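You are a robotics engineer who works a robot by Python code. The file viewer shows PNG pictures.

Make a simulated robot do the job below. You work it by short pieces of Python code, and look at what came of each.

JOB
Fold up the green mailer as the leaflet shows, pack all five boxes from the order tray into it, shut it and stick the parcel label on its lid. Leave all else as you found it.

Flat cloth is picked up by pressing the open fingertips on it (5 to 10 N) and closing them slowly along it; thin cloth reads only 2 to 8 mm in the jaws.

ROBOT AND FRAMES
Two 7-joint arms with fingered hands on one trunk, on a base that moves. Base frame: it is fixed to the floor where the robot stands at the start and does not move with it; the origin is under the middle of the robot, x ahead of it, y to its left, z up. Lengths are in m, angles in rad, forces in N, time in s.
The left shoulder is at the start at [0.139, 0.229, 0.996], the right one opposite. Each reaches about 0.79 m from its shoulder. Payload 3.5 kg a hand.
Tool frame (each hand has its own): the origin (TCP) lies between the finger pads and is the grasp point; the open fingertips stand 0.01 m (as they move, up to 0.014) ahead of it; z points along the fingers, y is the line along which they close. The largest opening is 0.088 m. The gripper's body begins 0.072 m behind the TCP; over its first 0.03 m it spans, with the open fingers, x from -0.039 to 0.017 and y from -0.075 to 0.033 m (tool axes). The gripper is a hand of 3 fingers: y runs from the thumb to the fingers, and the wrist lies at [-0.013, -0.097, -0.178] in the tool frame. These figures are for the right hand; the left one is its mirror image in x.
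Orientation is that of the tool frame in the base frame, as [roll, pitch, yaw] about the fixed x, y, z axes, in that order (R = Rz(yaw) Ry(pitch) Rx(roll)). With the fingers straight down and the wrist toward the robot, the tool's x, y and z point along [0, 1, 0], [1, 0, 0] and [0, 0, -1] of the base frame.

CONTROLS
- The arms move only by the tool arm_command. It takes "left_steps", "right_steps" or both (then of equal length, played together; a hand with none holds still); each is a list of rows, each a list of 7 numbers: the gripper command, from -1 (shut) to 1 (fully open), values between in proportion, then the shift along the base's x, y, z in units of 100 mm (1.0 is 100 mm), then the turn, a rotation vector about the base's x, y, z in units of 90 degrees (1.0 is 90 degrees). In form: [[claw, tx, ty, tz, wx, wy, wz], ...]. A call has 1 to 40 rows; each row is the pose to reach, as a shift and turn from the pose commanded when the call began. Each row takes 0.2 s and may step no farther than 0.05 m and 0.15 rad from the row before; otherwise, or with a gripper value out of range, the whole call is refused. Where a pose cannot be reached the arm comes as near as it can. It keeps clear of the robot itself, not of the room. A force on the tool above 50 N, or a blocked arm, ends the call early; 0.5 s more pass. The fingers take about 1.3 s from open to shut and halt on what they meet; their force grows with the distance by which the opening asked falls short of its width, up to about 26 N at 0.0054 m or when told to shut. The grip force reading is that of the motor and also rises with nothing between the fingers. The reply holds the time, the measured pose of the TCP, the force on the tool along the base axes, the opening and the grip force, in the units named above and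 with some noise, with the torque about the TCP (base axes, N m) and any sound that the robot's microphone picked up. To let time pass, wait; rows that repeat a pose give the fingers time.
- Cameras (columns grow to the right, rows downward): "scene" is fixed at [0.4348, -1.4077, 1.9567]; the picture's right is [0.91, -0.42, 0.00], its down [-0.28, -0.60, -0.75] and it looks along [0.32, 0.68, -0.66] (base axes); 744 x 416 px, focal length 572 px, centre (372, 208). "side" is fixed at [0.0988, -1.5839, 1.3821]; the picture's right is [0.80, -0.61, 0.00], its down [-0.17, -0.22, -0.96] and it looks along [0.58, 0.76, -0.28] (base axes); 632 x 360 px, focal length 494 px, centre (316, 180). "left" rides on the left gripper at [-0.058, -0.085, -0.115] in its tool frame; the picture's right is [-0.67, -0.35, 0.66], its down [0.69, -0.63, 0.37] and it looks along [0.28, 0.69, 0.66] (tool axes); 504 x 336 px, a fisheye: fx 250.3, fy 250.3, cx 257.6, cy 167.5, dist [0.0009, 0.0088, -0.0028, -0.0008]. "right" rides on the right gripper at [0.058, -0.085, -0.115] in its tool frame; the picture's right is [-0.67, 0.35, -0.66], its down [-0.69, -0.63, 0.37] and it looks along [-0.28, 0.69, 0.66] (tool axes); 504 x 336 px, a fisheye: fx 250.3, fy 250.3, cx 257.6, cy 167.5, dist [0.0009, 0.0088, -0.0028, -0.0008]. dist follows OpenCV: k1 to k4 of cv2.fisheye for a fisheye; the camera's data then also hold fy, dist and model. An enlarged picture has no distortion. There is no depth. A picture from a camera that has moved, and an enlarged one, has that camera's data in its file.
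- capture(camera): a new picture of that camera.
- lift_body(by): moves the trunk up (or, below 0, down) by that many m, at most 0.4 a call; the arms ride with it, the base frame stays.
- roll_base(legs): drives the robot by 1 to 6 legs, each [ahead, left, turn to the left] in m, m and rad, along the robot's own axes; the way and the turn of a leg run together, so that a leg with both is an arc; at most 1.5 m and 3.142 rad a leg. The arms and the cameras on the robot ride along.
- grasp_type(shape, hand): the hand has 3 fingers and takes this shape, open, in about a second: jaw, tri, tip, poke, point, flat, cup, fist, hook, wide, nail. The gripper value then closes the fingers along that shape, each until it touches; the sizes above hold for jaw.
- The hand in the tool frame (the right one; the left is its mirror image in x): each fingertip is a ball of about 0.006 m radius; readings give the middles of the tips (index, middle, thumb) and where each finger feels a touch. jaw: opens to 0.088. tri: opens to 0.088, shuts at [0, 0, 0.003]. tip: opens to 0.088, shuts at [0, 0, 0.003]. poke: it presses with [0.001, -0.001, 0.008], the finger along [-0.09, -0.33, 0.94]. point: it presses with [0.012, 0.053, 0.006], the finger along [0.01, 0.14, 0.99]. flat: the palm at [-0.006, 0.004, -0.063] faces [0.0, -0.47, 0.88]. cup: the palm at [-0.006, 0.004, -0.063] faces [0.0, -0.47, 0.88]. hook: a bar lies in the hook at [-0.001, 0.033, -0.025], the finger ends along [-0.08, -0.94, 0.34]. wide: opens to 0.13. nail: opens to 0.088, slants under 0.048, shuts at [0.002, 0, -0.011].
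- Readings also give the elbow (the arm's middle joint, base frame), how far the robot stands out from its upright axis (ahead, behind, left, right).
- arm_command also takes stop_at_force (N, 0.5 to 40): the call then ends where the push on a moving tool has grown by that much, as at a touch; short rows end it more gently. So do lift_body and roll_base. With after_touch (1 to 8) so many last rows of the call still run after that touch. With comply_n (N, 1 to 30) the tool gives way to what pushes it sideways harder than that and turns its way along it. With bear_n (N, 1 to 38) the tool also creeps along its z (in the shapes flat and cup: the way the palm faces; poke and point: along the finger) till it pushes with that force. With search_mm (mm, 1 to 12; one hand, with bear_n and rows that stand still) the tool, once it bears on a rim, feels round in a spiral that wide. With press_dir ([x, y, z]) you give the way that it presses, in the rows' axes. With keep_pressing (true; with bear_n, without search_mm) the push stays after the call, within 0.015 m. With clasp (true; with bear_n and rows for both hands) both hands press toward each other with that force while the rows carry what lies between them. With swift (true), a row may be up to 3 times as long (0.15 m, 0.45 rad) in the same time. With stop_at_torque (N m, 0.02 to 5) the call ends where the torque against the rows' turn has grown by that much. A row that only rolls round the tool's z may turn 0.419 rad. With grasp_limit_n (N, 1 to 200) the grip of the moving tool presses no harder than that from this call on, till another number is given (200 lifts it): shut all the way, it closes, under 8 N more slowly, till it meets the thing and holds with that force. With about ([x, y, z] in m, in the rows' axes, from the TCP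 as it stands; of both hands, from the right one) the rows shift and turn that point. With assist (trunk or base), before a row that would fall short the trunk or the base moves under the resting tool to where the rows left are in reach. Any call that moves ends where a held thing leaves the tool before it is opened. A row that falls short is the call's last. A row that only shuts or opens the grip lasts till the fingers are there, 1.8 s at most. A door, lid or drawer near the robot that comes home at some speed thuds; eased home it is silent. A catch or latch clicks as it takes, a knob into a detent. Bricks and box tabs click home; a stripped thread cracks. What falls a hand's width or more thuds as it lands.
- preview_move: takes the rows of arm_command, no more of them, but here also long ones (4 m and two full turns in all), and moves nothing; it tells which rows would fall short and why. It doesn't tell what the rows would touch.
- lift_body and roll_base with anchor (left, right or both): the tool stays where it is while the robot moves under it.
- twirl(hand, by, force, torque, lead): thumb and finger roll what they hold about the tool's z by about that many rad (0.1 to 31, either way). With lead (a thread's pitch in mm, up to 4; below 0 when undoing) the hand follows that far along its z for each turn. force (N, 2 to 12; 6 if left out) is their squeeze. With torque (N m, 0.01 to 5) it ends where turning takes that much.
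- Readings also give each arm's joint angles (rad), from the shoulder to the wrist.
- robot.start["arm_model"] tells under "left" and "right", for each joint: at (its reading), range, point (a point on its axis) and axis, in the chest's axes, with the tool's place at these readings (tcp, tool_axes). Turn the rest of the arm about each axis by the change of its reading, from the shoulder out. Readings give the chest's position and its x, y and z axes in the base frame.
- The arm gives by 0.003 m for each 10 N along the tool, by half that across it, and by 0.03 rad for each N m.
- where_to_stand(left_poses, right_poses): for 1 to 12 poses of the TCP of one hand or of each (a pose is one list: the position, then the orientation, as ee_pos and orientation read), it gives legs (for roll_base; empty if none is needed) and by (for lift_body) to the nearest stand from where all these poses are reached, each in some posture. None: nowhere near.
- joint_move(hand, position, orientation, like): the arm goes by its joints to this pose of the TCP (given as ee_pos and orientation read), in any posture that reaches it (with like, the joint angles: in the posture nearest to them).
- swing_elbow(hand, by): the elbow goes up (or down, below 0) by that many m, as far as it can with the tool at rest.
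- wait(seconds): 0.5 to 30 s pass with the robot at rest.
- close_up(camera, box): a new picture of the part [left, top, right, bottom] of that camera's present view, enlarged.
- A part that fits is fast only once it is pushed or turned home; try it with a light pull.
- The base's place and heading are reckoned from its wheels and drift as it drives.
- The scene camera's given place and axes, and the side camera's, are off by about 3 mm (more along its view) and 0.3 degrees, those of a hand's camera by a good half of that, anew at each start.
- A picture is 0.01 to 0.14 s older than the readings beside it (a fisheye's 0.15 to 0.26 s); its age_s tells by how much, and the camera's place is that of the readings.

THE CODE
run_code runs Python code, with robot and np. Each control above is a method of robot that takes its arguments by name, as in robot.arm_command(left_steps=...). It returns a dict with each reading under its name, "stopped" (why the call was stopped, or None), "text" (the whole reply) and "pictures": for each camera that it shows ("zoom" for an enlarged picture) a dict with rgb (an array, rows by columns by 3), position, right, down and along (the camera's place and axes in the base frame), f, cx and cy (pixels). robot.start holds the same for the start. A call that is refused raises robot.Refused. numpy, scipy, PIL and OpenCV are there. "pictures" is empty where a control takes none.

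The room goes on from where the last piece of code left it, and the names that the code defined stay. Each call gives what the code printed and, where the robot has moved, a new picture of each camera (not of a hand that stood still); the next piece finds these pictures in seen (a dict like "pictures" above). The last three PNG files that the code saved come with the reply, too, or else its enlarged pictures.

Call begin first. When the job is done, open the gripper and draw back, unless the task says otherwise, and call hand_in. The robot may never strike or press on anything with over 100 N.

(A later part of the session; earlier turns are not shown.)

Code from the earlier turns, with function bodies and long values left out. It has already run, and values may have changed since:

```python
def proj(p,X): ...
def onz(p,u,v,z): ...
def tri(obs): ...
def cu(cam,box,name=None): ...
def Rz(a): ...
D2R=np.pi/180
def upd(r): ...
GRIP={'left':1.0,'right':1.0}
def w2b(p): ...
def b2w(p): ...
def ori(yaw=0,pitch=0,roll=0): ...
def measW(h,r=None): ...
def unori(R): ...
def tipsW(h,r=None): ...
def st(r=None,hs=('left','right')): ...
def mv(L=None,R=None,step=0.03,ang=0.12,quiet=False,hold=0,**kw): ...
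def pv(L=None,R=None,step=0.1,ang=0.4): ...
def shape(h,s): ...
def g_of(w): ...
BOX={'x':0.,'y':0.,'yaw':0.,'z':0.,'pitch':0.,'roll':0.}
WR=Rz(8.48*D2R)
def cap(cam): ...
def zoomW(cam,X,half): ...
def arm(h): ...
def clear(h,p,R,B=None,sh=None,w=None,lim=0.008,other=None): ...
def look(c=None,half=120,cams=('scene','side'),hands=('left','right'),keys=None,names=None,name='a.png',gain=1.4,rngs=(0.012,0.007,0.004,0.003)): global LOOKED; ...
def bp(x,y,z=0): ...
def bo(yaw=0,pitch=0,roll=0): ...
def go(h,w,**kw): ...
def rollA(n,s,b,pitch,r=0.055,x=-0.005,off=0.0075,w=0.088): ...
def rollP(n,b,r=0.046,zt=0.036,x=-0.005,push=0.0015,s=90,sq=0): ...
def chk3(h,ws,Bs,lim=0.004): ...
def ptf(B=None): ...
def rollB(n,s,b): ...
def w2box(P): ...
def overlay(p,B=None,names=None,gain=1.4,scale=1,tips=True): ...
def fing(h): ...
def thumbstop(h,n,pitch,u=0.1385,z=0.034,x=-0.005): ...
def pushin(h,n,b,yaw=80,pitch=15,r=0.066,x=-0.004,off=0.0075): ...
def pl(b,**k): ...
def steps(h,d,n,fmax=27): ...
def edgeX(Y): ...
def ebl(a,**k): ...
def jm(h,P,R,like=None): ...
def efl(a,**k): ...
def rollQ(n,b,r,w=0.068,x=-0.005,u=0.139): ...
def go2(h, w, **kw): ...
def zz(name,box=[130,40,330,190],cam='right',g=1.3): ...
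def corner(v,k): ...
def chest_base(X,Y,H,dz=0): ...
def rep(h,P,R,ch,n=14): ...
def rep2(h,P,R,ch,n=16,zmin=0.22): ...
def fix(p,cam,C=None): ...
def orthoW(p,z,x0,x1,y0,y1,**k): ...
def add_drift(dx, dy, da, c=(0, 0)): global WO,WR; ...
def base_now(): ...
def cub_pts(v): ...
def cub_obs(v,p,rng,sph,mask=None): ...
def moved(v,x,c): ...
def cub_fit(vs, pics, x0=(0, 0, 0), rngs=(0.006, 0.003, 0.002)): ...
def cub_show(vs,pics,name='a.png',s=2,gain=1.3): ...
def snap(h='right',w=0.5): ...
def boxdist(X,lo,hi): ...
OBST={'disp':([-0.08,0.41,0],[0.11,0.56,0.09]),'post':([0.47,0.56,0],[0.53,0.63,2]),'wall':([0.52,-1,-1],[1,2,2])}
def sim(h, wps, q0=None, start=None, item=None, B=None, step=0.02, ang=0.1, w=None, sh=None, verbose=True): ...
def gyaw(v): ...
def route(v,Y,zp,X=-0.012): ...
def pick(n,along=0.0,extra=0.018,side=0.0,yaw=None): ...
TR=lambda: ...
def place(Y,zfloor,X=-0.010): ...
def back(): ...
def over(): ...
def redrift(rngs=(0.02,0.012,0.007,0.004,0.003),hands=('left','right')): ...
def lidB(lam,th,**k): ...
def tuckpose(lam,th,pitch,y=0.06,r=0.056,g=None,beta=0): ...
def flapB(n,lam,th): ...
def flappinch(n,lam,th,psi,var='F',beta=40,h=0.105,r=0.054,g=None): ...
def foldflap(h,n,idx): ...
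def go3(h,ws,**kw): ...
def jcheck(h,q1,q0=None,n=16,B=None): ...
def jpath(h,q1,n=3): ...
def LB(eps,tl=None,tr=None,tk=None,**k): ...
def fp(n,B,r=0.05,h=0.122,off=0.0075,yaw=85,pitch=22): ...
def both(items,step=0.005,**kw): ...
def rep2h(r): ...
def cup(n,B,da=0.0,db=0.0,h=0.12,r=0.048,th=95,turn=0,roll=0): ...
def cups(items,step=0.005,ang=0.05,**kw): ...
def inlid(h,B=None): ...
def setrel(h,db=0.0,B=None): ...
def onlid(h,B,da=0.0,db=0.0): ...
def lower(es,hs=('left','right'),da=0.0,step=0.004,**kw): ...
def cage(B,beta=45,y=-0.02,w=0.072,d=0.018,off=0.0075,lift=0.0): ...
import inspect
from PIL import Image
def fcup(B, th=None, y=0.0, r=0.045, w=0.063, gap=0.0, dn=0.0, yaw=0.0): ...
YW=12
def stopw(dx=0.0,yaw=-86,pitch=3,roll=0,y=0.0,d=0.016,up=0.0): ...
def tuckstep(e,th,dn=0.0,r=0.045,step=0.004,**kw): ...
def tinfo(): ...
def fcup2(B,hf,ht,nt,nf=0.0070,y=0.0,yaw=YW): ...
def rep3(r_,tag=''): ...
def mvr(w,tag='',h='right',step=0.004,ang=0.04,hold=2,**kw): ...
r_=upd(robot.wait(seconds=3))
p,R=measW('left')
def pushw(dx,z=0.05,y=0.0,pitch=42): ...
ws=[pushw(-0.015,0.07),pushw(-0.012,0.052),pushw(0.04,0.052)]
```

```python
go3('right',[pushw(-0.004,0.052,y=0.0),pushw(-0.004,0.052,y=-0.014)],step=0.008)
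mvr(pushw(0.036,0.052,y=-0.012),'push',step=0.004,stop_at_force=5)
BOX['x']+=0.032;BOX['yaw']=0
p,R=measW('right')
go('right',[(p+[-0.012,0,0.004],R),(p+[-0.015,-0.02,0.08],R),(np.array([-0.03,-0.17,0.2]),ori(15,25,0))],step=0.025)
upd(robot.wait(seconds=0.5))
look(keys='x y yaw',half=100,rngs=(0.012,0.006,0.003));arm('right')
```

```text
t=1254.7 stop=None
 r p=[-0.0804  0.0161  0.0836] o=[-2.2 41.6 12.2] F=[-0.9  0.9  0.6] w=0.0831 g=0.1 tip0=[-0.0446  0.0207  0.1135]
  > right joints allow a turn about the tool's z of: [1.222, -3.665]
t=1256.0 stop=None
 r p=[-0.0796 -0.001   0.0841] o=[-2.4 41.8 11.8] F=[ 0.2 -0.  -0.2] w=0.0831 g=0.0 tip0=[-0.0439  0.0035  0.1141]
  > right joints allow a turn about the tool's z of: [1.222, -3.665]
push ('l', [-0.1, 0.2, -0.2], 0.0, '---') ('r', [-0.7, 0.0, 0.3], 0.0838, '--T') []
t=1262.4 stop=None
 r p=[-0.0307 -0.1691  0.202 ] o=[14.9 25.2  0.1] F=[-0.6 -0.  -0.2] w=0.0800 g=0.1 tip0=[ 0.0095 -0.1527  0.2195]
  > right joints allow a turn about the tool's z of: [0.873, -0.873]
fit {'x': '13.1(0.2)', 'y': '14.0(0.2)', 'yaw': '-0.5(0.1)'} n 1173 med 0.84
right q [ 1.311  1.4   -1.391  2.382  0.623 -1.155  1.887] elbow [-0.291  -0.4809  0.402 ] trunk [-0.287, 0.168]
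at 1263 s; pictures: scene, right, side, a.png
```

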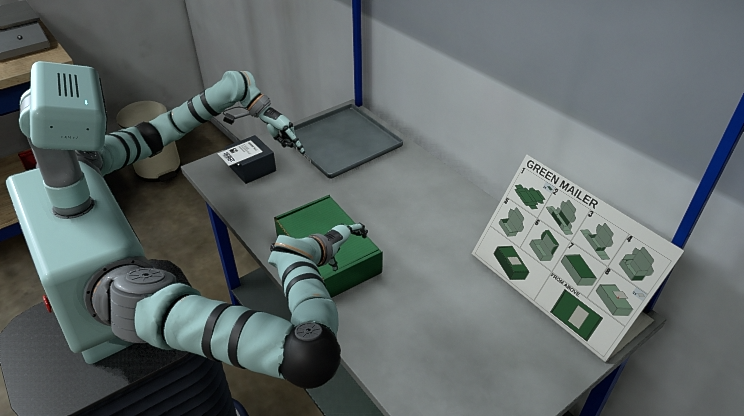

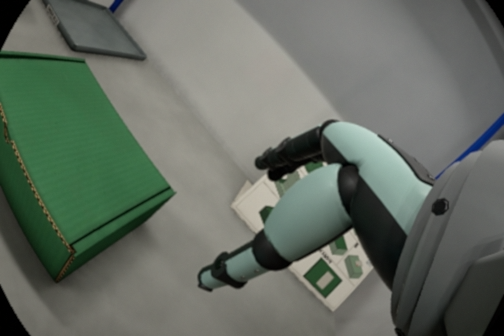

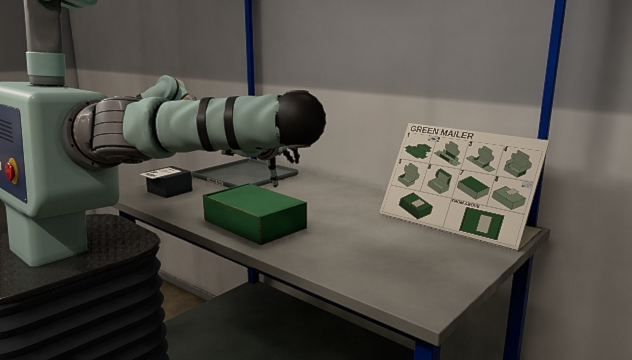

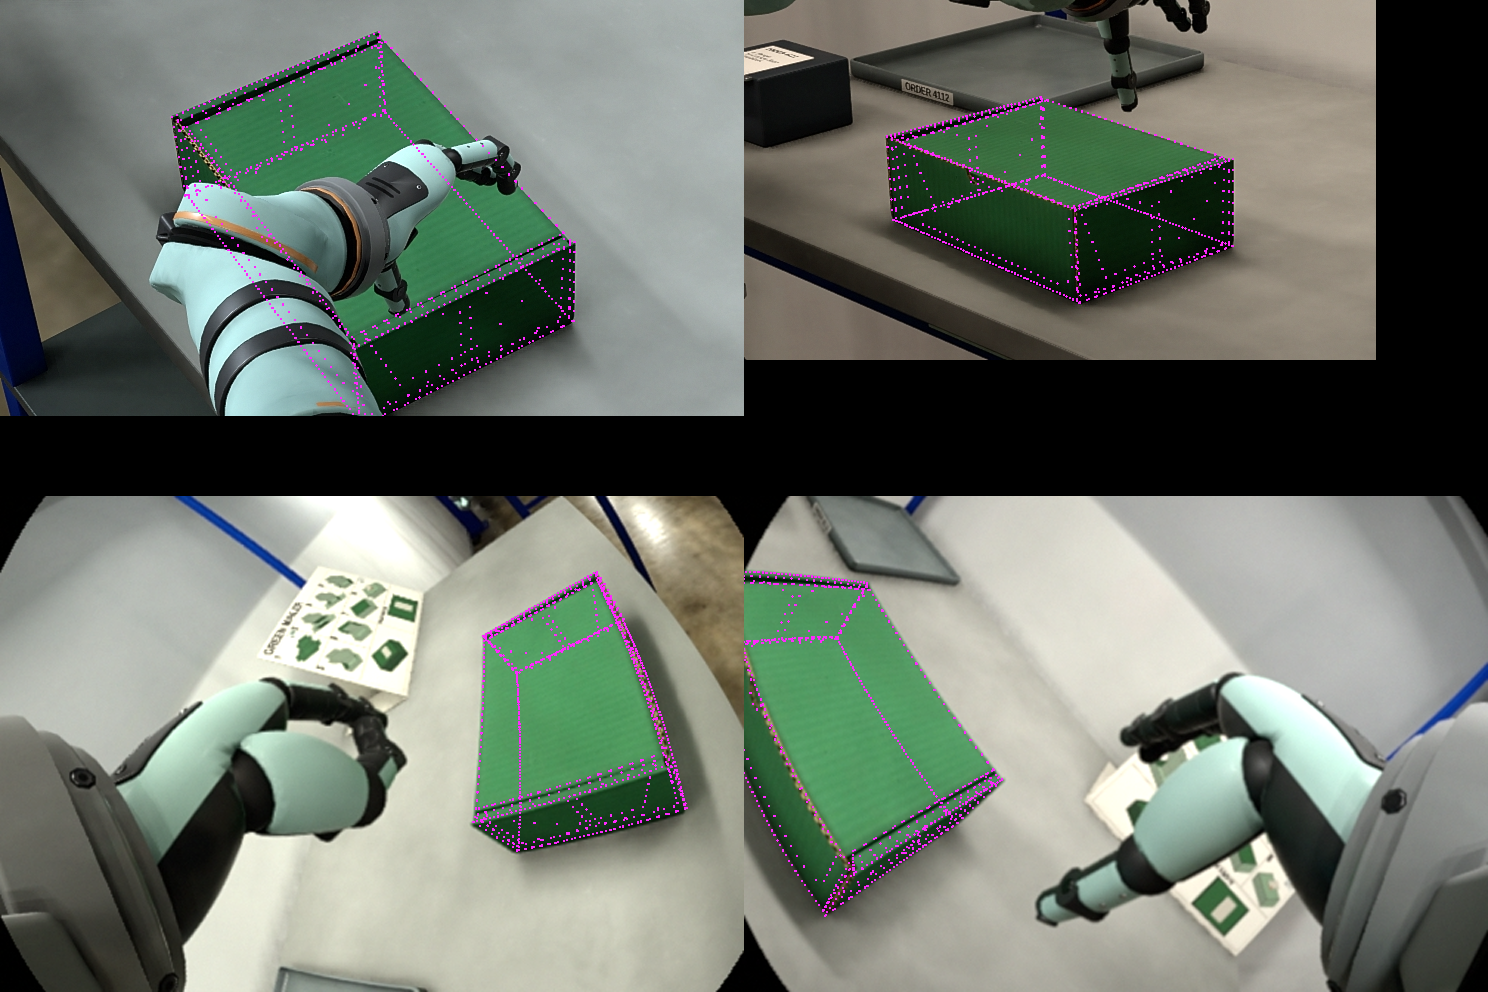

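```python
PD={}
for cam in ('scene','side'):
    PD[cam]=zoomW(cam,[0.0,0.485,0.06],55)
a=cu('scene',[515,255,665,355])
ims=[PD['scene']['rgb'],PD['side']['rgb'],a['rgb']]
for i,im in enumerate(ims):
    im=np.clip((im/255.)**0.85*1.1*255,0,255).astype(np.uint8)
    Image.fromarray(im).resize((int(im.shape[1]*1.6),int(im.shape[0]*1.6)),Image.LANCZOS).save(f'v{i}.png')
```

```text
at 1263 s; pictures: v0.png, v1.png, v2.png
```

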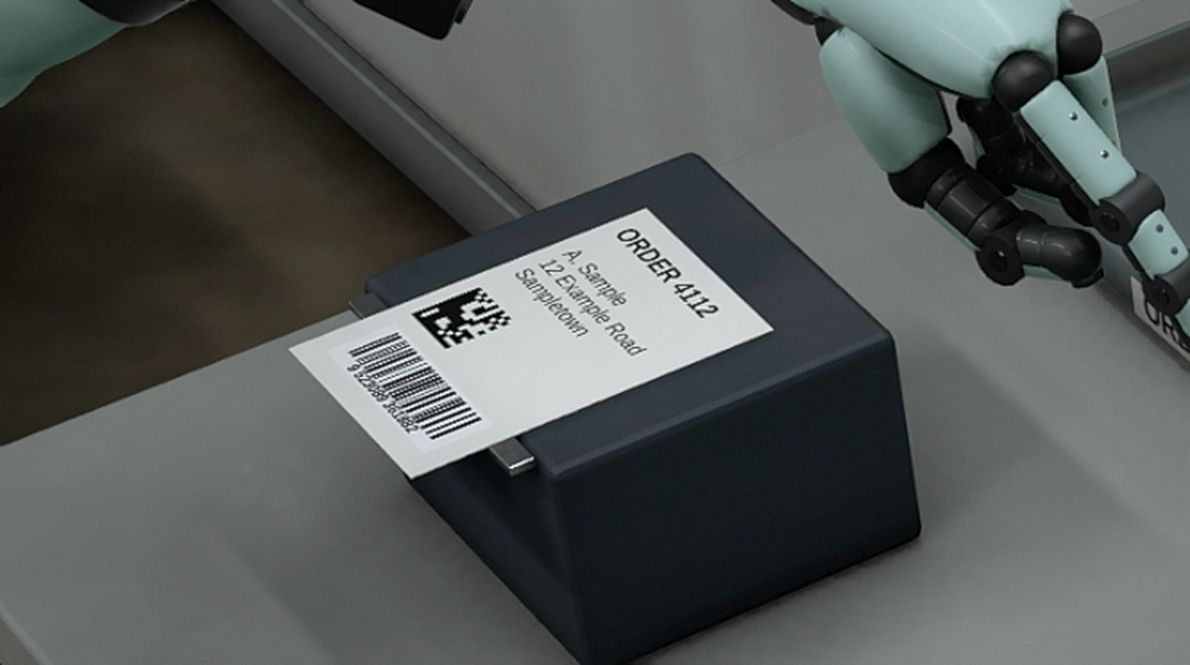

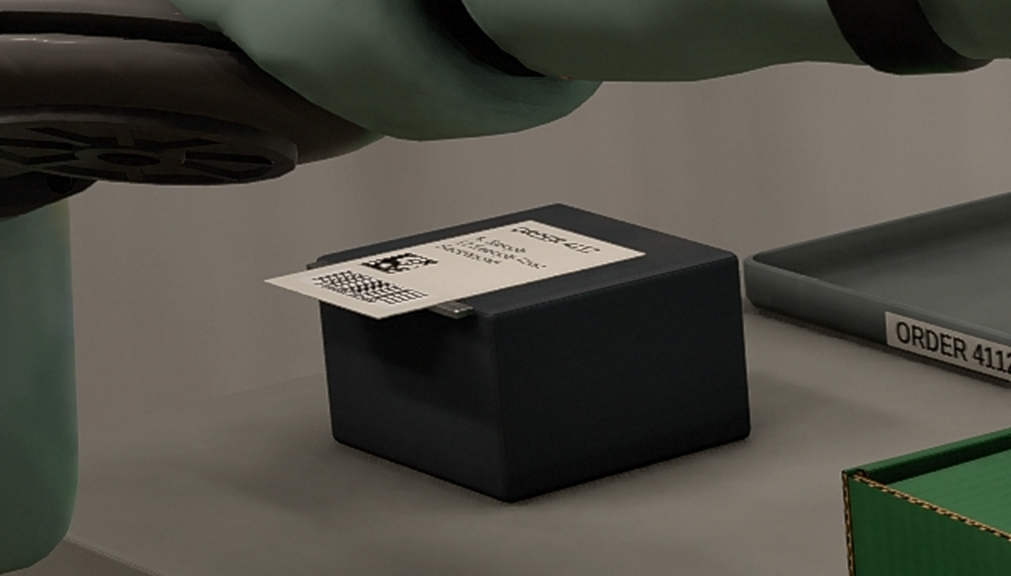

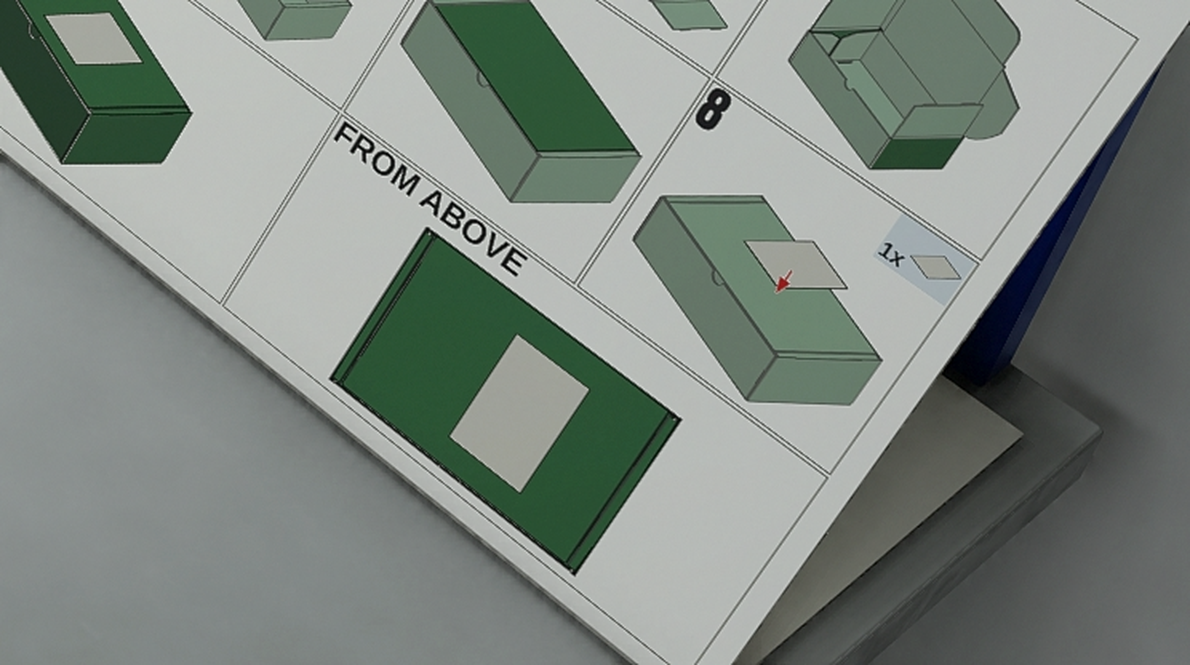

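```python
import cv2
src=np.float32([(430,228),(681,420),(574,574),(331,378)]);dst=np.float32([(0.0855,0.1315),(0.0855,-0.1315),(-0.0855,-0.1315),(-0.0855,0.1315)])
Hh=cv2.getPerspectiveTransform(src,dst)
Lq=cv2.perspectiveTransform(np.float32([[(518,335),(589,389),(520,493),(450,436)]]),Hh)[0];print(np.round(Lq,4),Lq.mean(0))
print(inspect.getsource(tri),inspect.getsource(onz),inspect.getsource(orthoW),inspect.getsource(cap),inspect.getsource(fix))
print(OBST)
```

```text
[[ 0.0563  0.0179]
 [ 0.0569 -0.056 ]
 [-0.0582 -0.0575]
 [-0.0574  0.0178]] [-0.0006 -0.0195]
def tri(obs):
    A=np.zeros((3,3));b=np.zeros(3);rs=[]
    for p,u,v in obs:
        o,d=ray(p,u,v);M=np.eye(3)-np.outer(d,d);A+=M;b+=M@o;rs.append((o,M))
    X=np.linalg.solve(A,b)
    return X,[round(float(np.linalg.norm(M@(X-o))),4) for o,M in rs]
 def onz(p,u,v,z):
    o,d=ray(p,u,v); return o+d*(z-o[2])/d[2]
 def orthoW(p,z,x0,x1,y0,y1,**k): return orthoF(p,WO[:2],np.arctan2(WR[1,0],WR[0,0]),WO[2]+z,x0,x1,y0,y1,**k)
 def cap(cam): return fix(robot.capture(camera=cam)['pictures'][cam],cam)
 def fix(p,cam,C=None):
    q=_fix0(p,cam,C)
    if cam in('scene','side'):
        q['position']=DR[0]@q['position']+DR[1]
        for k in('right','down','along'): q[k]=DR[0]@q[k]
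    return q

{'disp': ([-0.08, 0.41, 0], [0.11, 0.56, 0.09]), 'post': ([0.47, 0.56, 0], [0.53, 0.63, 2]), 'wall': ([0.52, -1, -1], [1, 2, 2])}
at 1263 s; pictures: none, as the robot has not moved
```

```python
sc={'FL':(289,349),'FR':(412,479),'BR':(774,329),'BL':(645,208),'dTFR':(556,472),'dTBR':(893,338),'dTBL':(694,153),'dBBR':(921,537),'bar':(514,473)}
sd={'FL':(264,281),'FR':(378,319),'BR':(645,254),'BL':(530,220),'dTFR':(494,313),'dTBR':(738,257),'dTBL':(560,203),'dBBR':(750,436),'bar':(456,319)}
LABP={}
for k in sc:
    X,res_=tri([(PD['scene'],sc[k][0]/1.6,sc[k][1]/1.6),(PD['side'],sd[k][0]/1.6,sd[k][1]/1.6)]);LABP[k]=b2w(X);print(k,np.round(LABP[k],4),res_)
print(np.linalg.norm(LABP['FL']-LABP['FR']),np.linalg.norm(LABP['FL']-LABP['BL']),np.linalg.norm(LABP['FR']-LABP['BR']))
d=(LABP['BL']+LABP['BR']-LABP['FL']-LABP['FR']);print(np.degrees(np.arctan2(d[1],d[0])))
arm('left')
```

```text
FL [-0.0827  0.5068  0.0748] [0.0003, 0.0003]
FR [-0.0778  0.4314  0.0742] [0.0002, 0.0002]
BR [0.0353 0.4385 0.0749] [0.0004, 0.0004]
BL [0.03   0.5129 0.0755] [0.0002, 0.0002]
dTFR [-0.0428  0.4132  0.073 ] [0.0002, 0.0002]
dTBR [0.063  0.4192 0.072 ] [0.0002, 0.0002]
dTBL [0.0546 0.5328 0.0741] [0.0003, 0.0003]
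dBBR [0.0624 0.4186 0.0011] [0.0004, 0.0004]
bar [-0.0519  0.4232  0.0705] [0.0004, 0.0004]
0.07558225813875244 0.11284610433907358 0.11330889984358464
3.3520957084432017
left q [ 0.813  0.855 -0.251  1.618  1.957 -1.515 -0.066] elbow [-0.2741  0.4415  0.2457] trunk [-0.287, 0.168]
at 1263 s; pictures: none, as the robot has not moved
```

```python
LYAW=3.4;LF=(LABP['FL']+LABP['FR'])/2;LF[2]=0.0747
OB0=dict(OBST)
OBST['disp']=([-0.052,0.41,0],[0.066,0.536,0.074])
def labw(dx,dz=0.0,pitch=76,w=0.03,dy=0.0):
    Q=Rz(LYAW*D2R);return (LF+Q@[dx,dy,dz],ori(LYAW,pitch,0),g_of(w))
shape('left','jaw')
a1=(np.array([-0.09,0.38,0.22]),ori(-15,45,0),g_of(0.04));a2=labw(-0.045,0.05,70,0.04);a3=labw(-0.03,0.0,76,0.03);a4=labw(0.009,0,76,0.03)
for w in (a2,a3,a4): print(clear('left',w[0],w[1],w=0.03,lim=0.02))
def putw(dz,pitch,dx=0.0,dy=0.0): return (bp(-0.0565+0.009+dx,-0.0195+dy,0.078+dz),bo(0,pitch,0),None)
c1=labw(-0.02,0.06,72);c2=(np.array([-0.05,0.25,0.17]),ori(0,68,0));c3=putw(0.06,65);c4=putw(0.02,63)
path=[a1,a2,a3,a4,c1,c2,c3,c4]
sim('left',path,w=0.03);pv(L=path,step=0.08,ang=0.3);
print(clear('left',c4[0],c4[1],w=0.0,lim=0.02,other=True))
```

```text
{}
{}
{}
0 mg 0.25 err 0.0000 e [-0.52  0.44  0.12] [-0.1  0.6  0.5  2.3  1.4 -0.9  0. ] {}
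1 mg 0.27 err 0.0002 e [-0.54  0.28  0.06] [-0.2  0.1  0.7  1.9  2.2 -0.7 -1.4] {'arm:table': -5}
2 mg 0.38 err 0.0000 e [-0.5   0.26  0.06] [-0.  -0.   0.8  1.7  2.5 -1.  -1.7] {'arm:table': -26}
3 mg 0.39 err 0.0000 e [-0.47  0.27  0.06] [ 0.1  0.   0.8  1.6  2.4 -1.  -1.7] {'arm:table': -26, 'hand:disp': 16}
4 mg 0.42 err 0.0000 e [-0.52  0.29  0.06] [-0.1  0.1  0.7  1.9  2.2 -0.7 -1.5] {'arm:table': -12, 'hand:disp': 24}
5 mg 0.12 err 0.0001 e [-0.51  0.17  0.07] [-0.1 -0.3  0.2  2.2  1.2 -0.4 -1.1] {'arm:table': -10}
6 mg 0.03 err 0.0002 e [-0.5   0.13  0.08] [-0.1 -0.4 -0.5  1.8 -1.8 -0.4  1.5] {'arm:table': 3}
7 mg 0.08 err 0.0000 e [-0.49  0.14  0.07] [-0.  -0.3 -0.5  1.7 -1.8 -0.5  1.7] {'arm:table': 5, 'hand:front': 4, 'hand:lid': -4, 'hand:tuck': 5}
17 rows: every row is in reach
left fingertips at the last pose, as now bent (base frame): [[0.73, -0.475, 0.992], [0.729, -0.46, 0.988], [0.686, -0.475, 0.905]]
{'thumb:front': 10.4, 'mid:lid': 17.4, 'thumb:lid': 7.3, 'index:lid': 17.4, 'thumb:tuck': 13.5}
at 1264 s; pictures: scene, left, side
```

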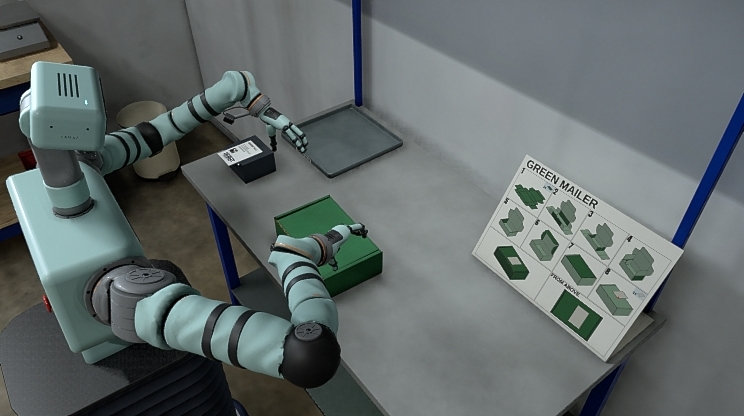

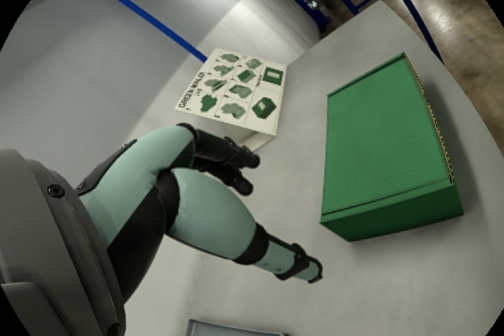

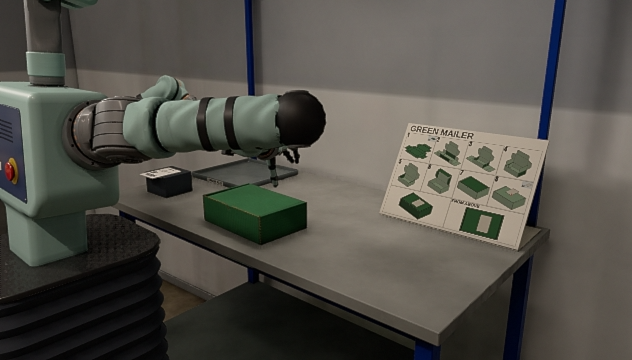

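```python
go('left',[a1,a2],step=0.03,stop_at_force=None) if False else go('left',[a1,a2],step=0.03)
arm('left')
PL1=snap('left',0.6)
def draw_pts(p,pts,name,scale=2,col=(255,0,255),gain=1.0,lines=True):
    im=np.clip(p['rgb']*gain,0,255).astype(np.uint8);im=cv2.resize(im,None,fx=scale,fy=scale,interpolation=cv2.INTER_CUBIC)
    P=np.array(pts)
    if lines: P=np.concatenate([np.linspace(a,b,14) for a,b in zip(P,np.roll(P,1,0))])
    for X in P:
        u,v=proj(p,w2b(X))[0];cv2.circle(im,(int(round((u+0.5)*scale-0.5)),int(round((v+0.5)*scale-0.5))),1,col,-1)
    Image.fromarray(im).save(name)
draw_pts(PL1,[LABP[k] for k in('FL','FR','BR','BL')],'v0.png',scale=3)
```

```text
t=1267.0 stop=None
 l p=[-0.1251  0.4673  0.1238] o=[ 3.  70.   0.2] F=[-0.1  0.1  0.1] w=0.0394 g=0.0 tip0=[-0.1123  0.4629  0.1489]
  > left joints allow a turn about the tool's z of: [6.283, -0.524]
left q [-0.178  0.059  0.696  1.932  2.194 -0.733 -1.435] elbow [-0.5412  0.2776  0.0608] trunk [-0.287, 0.168]
at 1268 s; pictures: scene, left, side, v0.png
```

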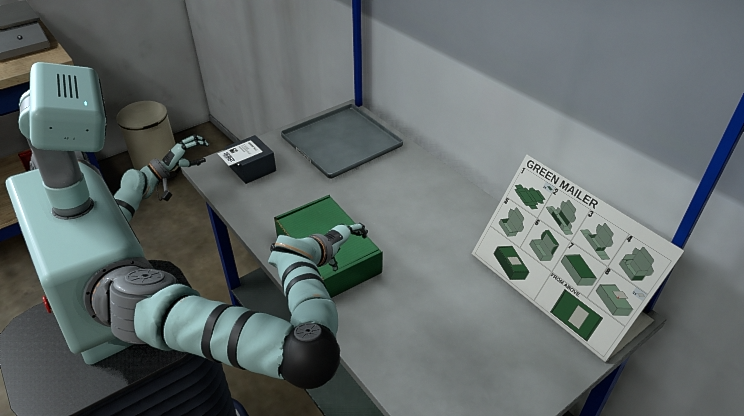

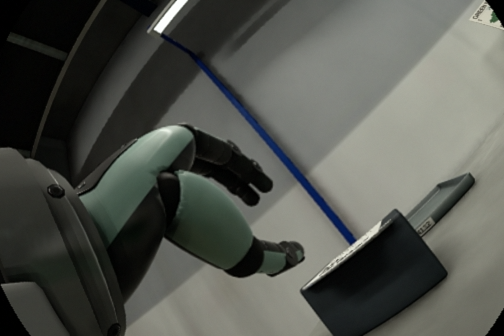

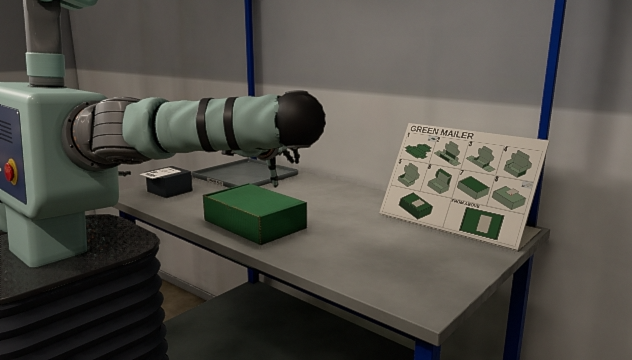

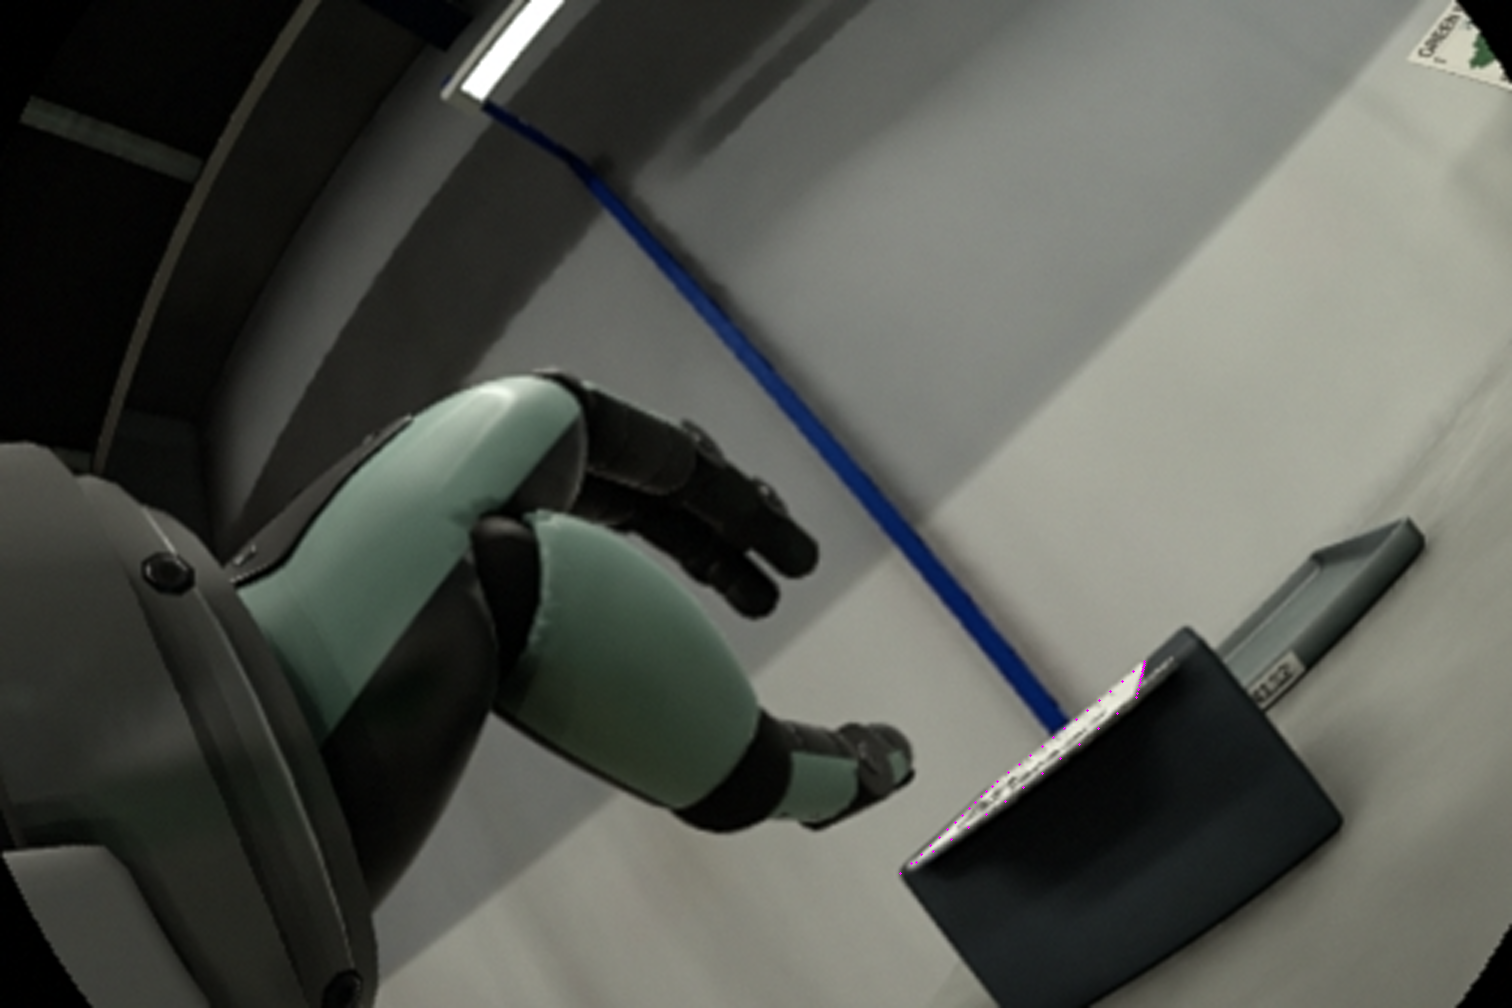

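```python
a3=labw(-0.03,0.0,78,0.026);a4=labw(0.010,0.0005,78,0.026)
print(clear('left',a4[0],a4[1],w=0.026,lim=0.03))
go('left',[a3],step=0.01,stop_at_force=4)
go('left',[a4],step=0.006,stop_at_force=2,hold=2)
print(tipsW('left'))
PL2=snap('left',0.6)
draw_pts(PL2,[LABP[k] for k in('FL','FR','BR','BL')],'v0.png',scale=3,gain=1.3)
def zsave(cam,X,half,name,s=1.6):
    p=zoomW(cam,X,half);im=np.clip((p['rgb']/255.)**0.85*1.1*255,0,255).astype(np.uint8)
    Image.fromarray(im).resize((int(im.shape[1]*s),int(im.shape[0]*s)),Image.LANCZOS).save(name);return p
zsave('scene',[-0.04,0.47,0.06],55,'v1.png');zsave('side',[-0.04,0.47,0.06],50,'v2.png');
```

```text
{'cam:table': 16.1, 'ring:table': 17.2}
t=1270.1 stop=None
 l p=[-0.1118  0.4671  0.0749] o=[ 4.9 78.1 -1.1] F=[-0.1 -0.4 -0.5] w=0.0258 g=0.0 tip0=[-0.1043  0.4627  0.0928]
  > left joints allow a turn about the tool's z of: [6.283, -0.524]
t=1272.3 stop=None
 l p=[-0.0699  0.4687  0.0743] o=[ 2.  78.1  1.4] F=[ 0.3 -0.2  0.9] w=0.0258 g=0.0 tip0=[-0.0623  0.464   0.0922]
  > left_mean force: [0.19, 0.2, -0.04]
  > right_mean force: [0.06, 0.22, 0.38]
  > left joints allow a turn about the tool's z of: [6.283, -6.283]
[[-0.0623  0.464   0.0922]
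 [-0.0639  0.4775  0.0919]
 [-0.071   0.4691  0.0548]]
at 1273 s; pictures: scene, left, side, v0.png, v1.png, v2.png
```

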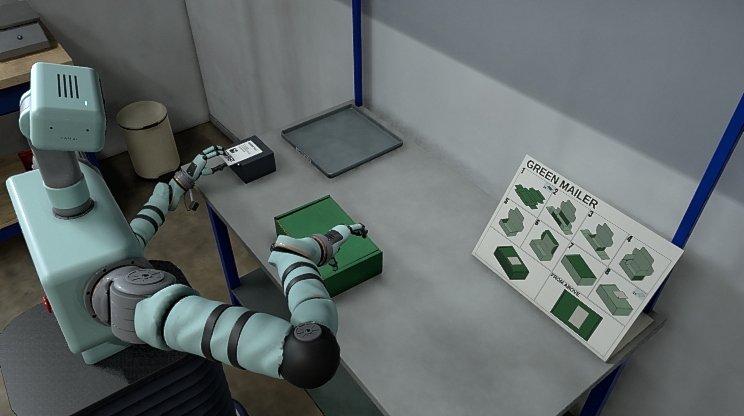

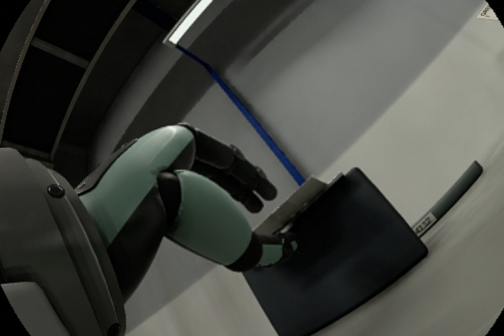

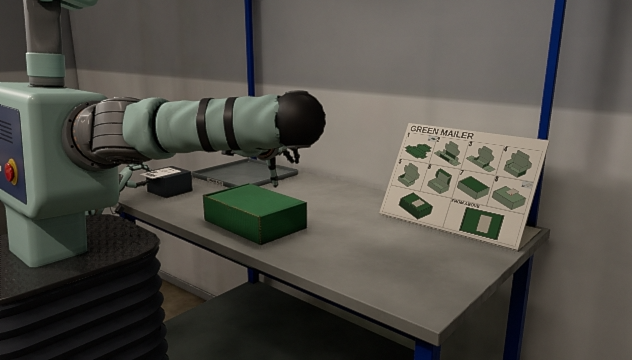

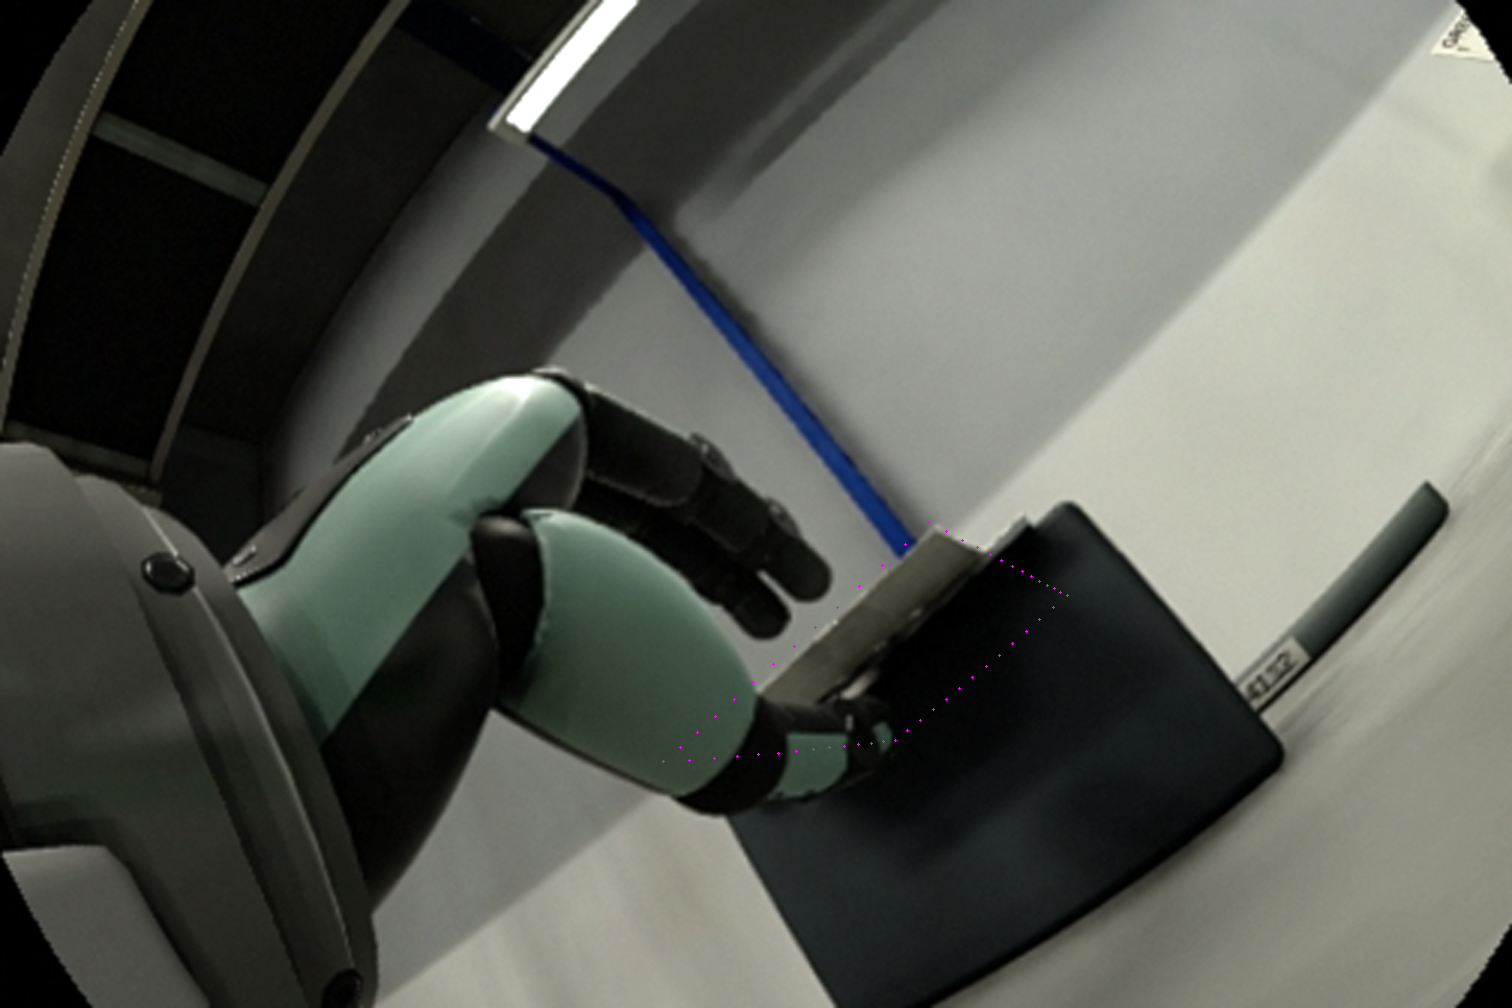

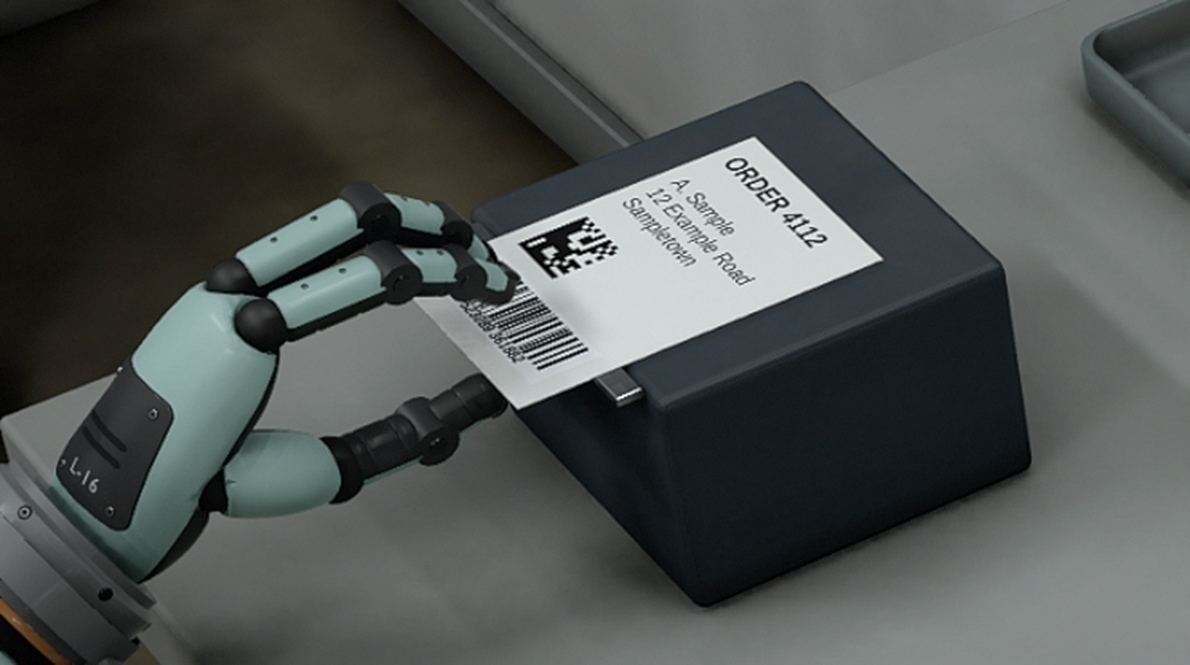

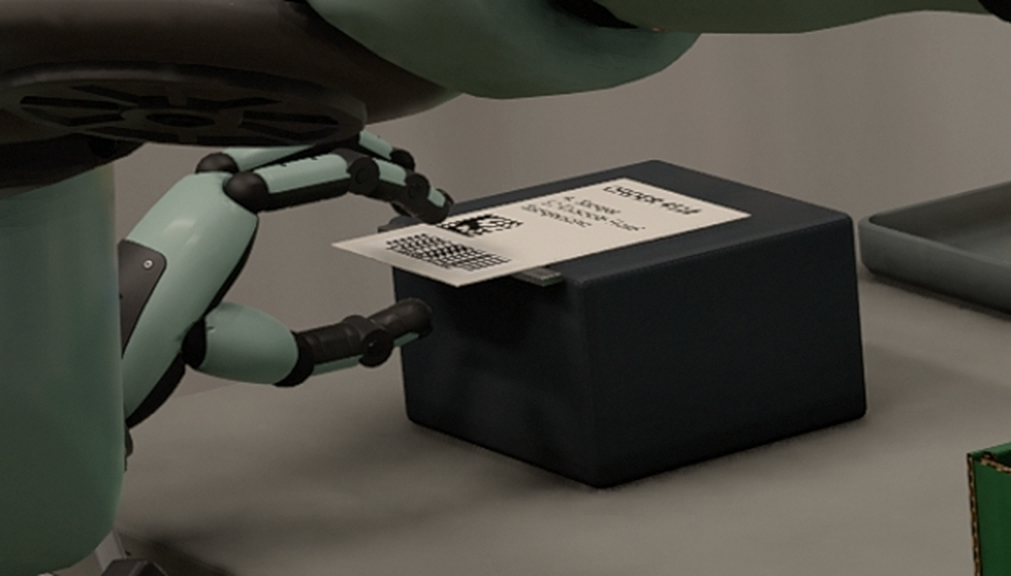

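```python
p,R=measW('left')
r_=mv(L=[(p+[0.001,0,0.0004],R,g_of(0.012))],step=0.004,hold=3,grasp_limit_n=8)
r_=upd(robot.arm_command(left_steps=[[-1,0,0,0,0,0,0]]*4,grasp_limit_n=8));GRIP['left']=-1.0;st(r_,['left'])
print(tipsW('left'))
zsave('scene',[-0.04,0.47,0.06],55,'v1.png');zsave('side',[-0.04,0.47,0.06],50,'v2.png');
```

```text
t=1274.2 stop=None
 l p=[-0.0667  0.4708  0.0742] o=[ 2.1 78.2  1.1] F=[-1.  -0.6  0.5] w=0.0139 g=0.7 tip0=[-0.0619  0.4656  0.0843]
  > left_mean force: [0.04, -0.21, -0.06]
  > right_mean force: [-0.01, -0.17, -0.19]
  > left joints allow a turn about the tool's z of: [6.283, -6.283]
t=1275.5 stop=None
 l p=[-0.0691  0.4684  0.0749] o=[ 2.2 78.1  1.1] F=[ 1.  -0.1  2.3] w=0.0000 g=7.9 tip0=[-0.0651  0.4636  0.0761]
  > left_mean force: [0.23, 0.27, 0.95]
  > left_touch: [[-0.0054, -0.0007, 0.0037], [0.0097, -0.0007, 0.0027], [-0.0001, -0.0023, 0.0011]]
  > right_mean force: [-0.22, 0.07, 0.03]
  > left joints allow a turn about the tool's z of: [6.283, -6.283]
[[-0.0651  0.4636  0.0761]
 [-0.066   0.4791  0.0783]
 [-0.0689  0.468   0.0687]]
at 1276 s; pictures: scene, left, side, v1.png, v2.png
```

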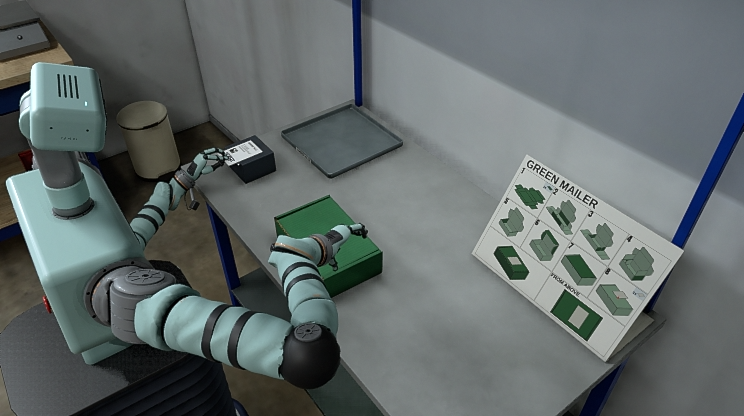

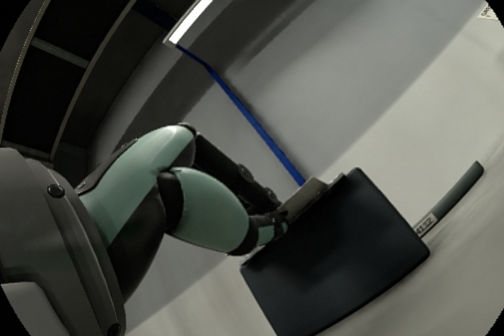

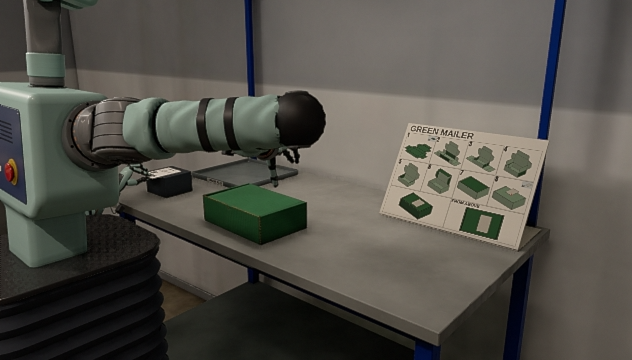

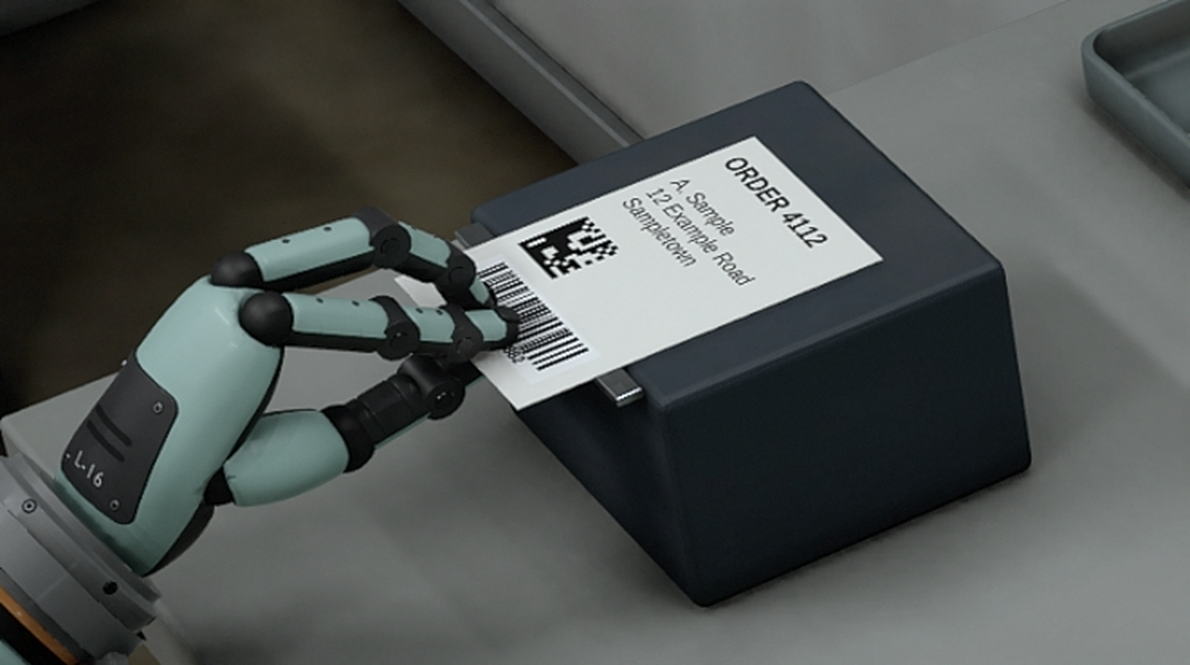

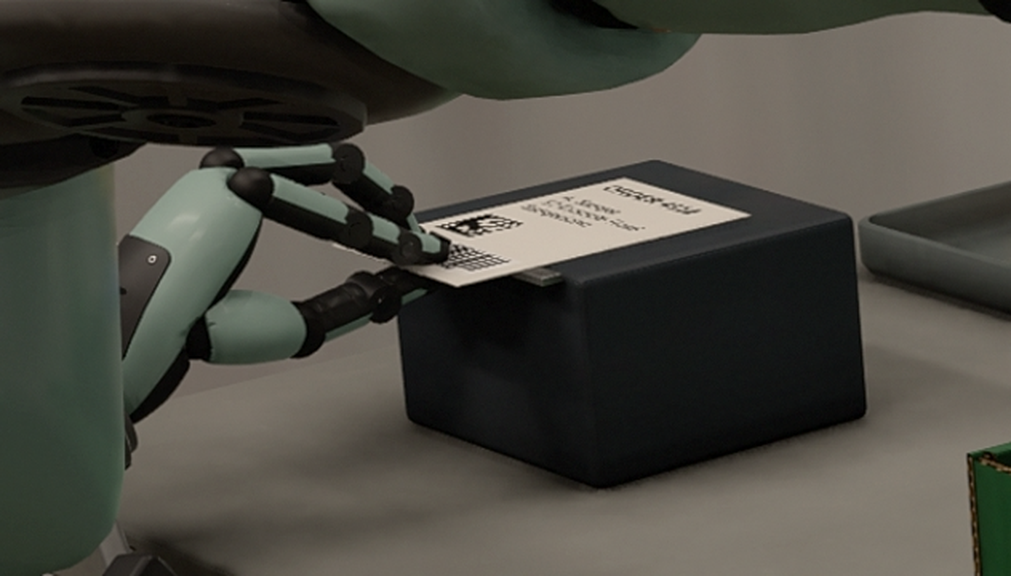

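```python
GRASP0=measW('left')
d=WR@(Rz(LYAW*D2R)@np.array([-0.002,0,0.0007]))*10
for k in range(4):
    r_=upd(robot.arm_command(left_steps=[[-1,*map(float,d*t),0,0,0] for t in (0.5,1,1,1)]))
    rep3(r_,k);print(measW('left')[0],r_['stopped'])
    if np.linalg.norm(r_['left_mean force'])>5 or r_['stopped']: break
zsave('scene',[-0.04,0.47,0.06],55,'v1.png');zsave('side',[-0.04,0.47,0.06],50,'v2.png');
```

```text
0 ('l', [3.3, 0.7, 2.5], 0.0, 'TTT') ('r', [0.1, -0.3, 0.3], 0.08, '---') []
[-0.0695  0.4683  0.0748] None
1 ('l', [8.1, 1.8, 2.9], 0.0, 'TTT') ('r', [0.2, -0.0, 0.2], 0.08, '---') []
[-0.0686  0.4709  0.0748] None
at 1277 s; pictures: scene, side, v1.png, v2.png
```

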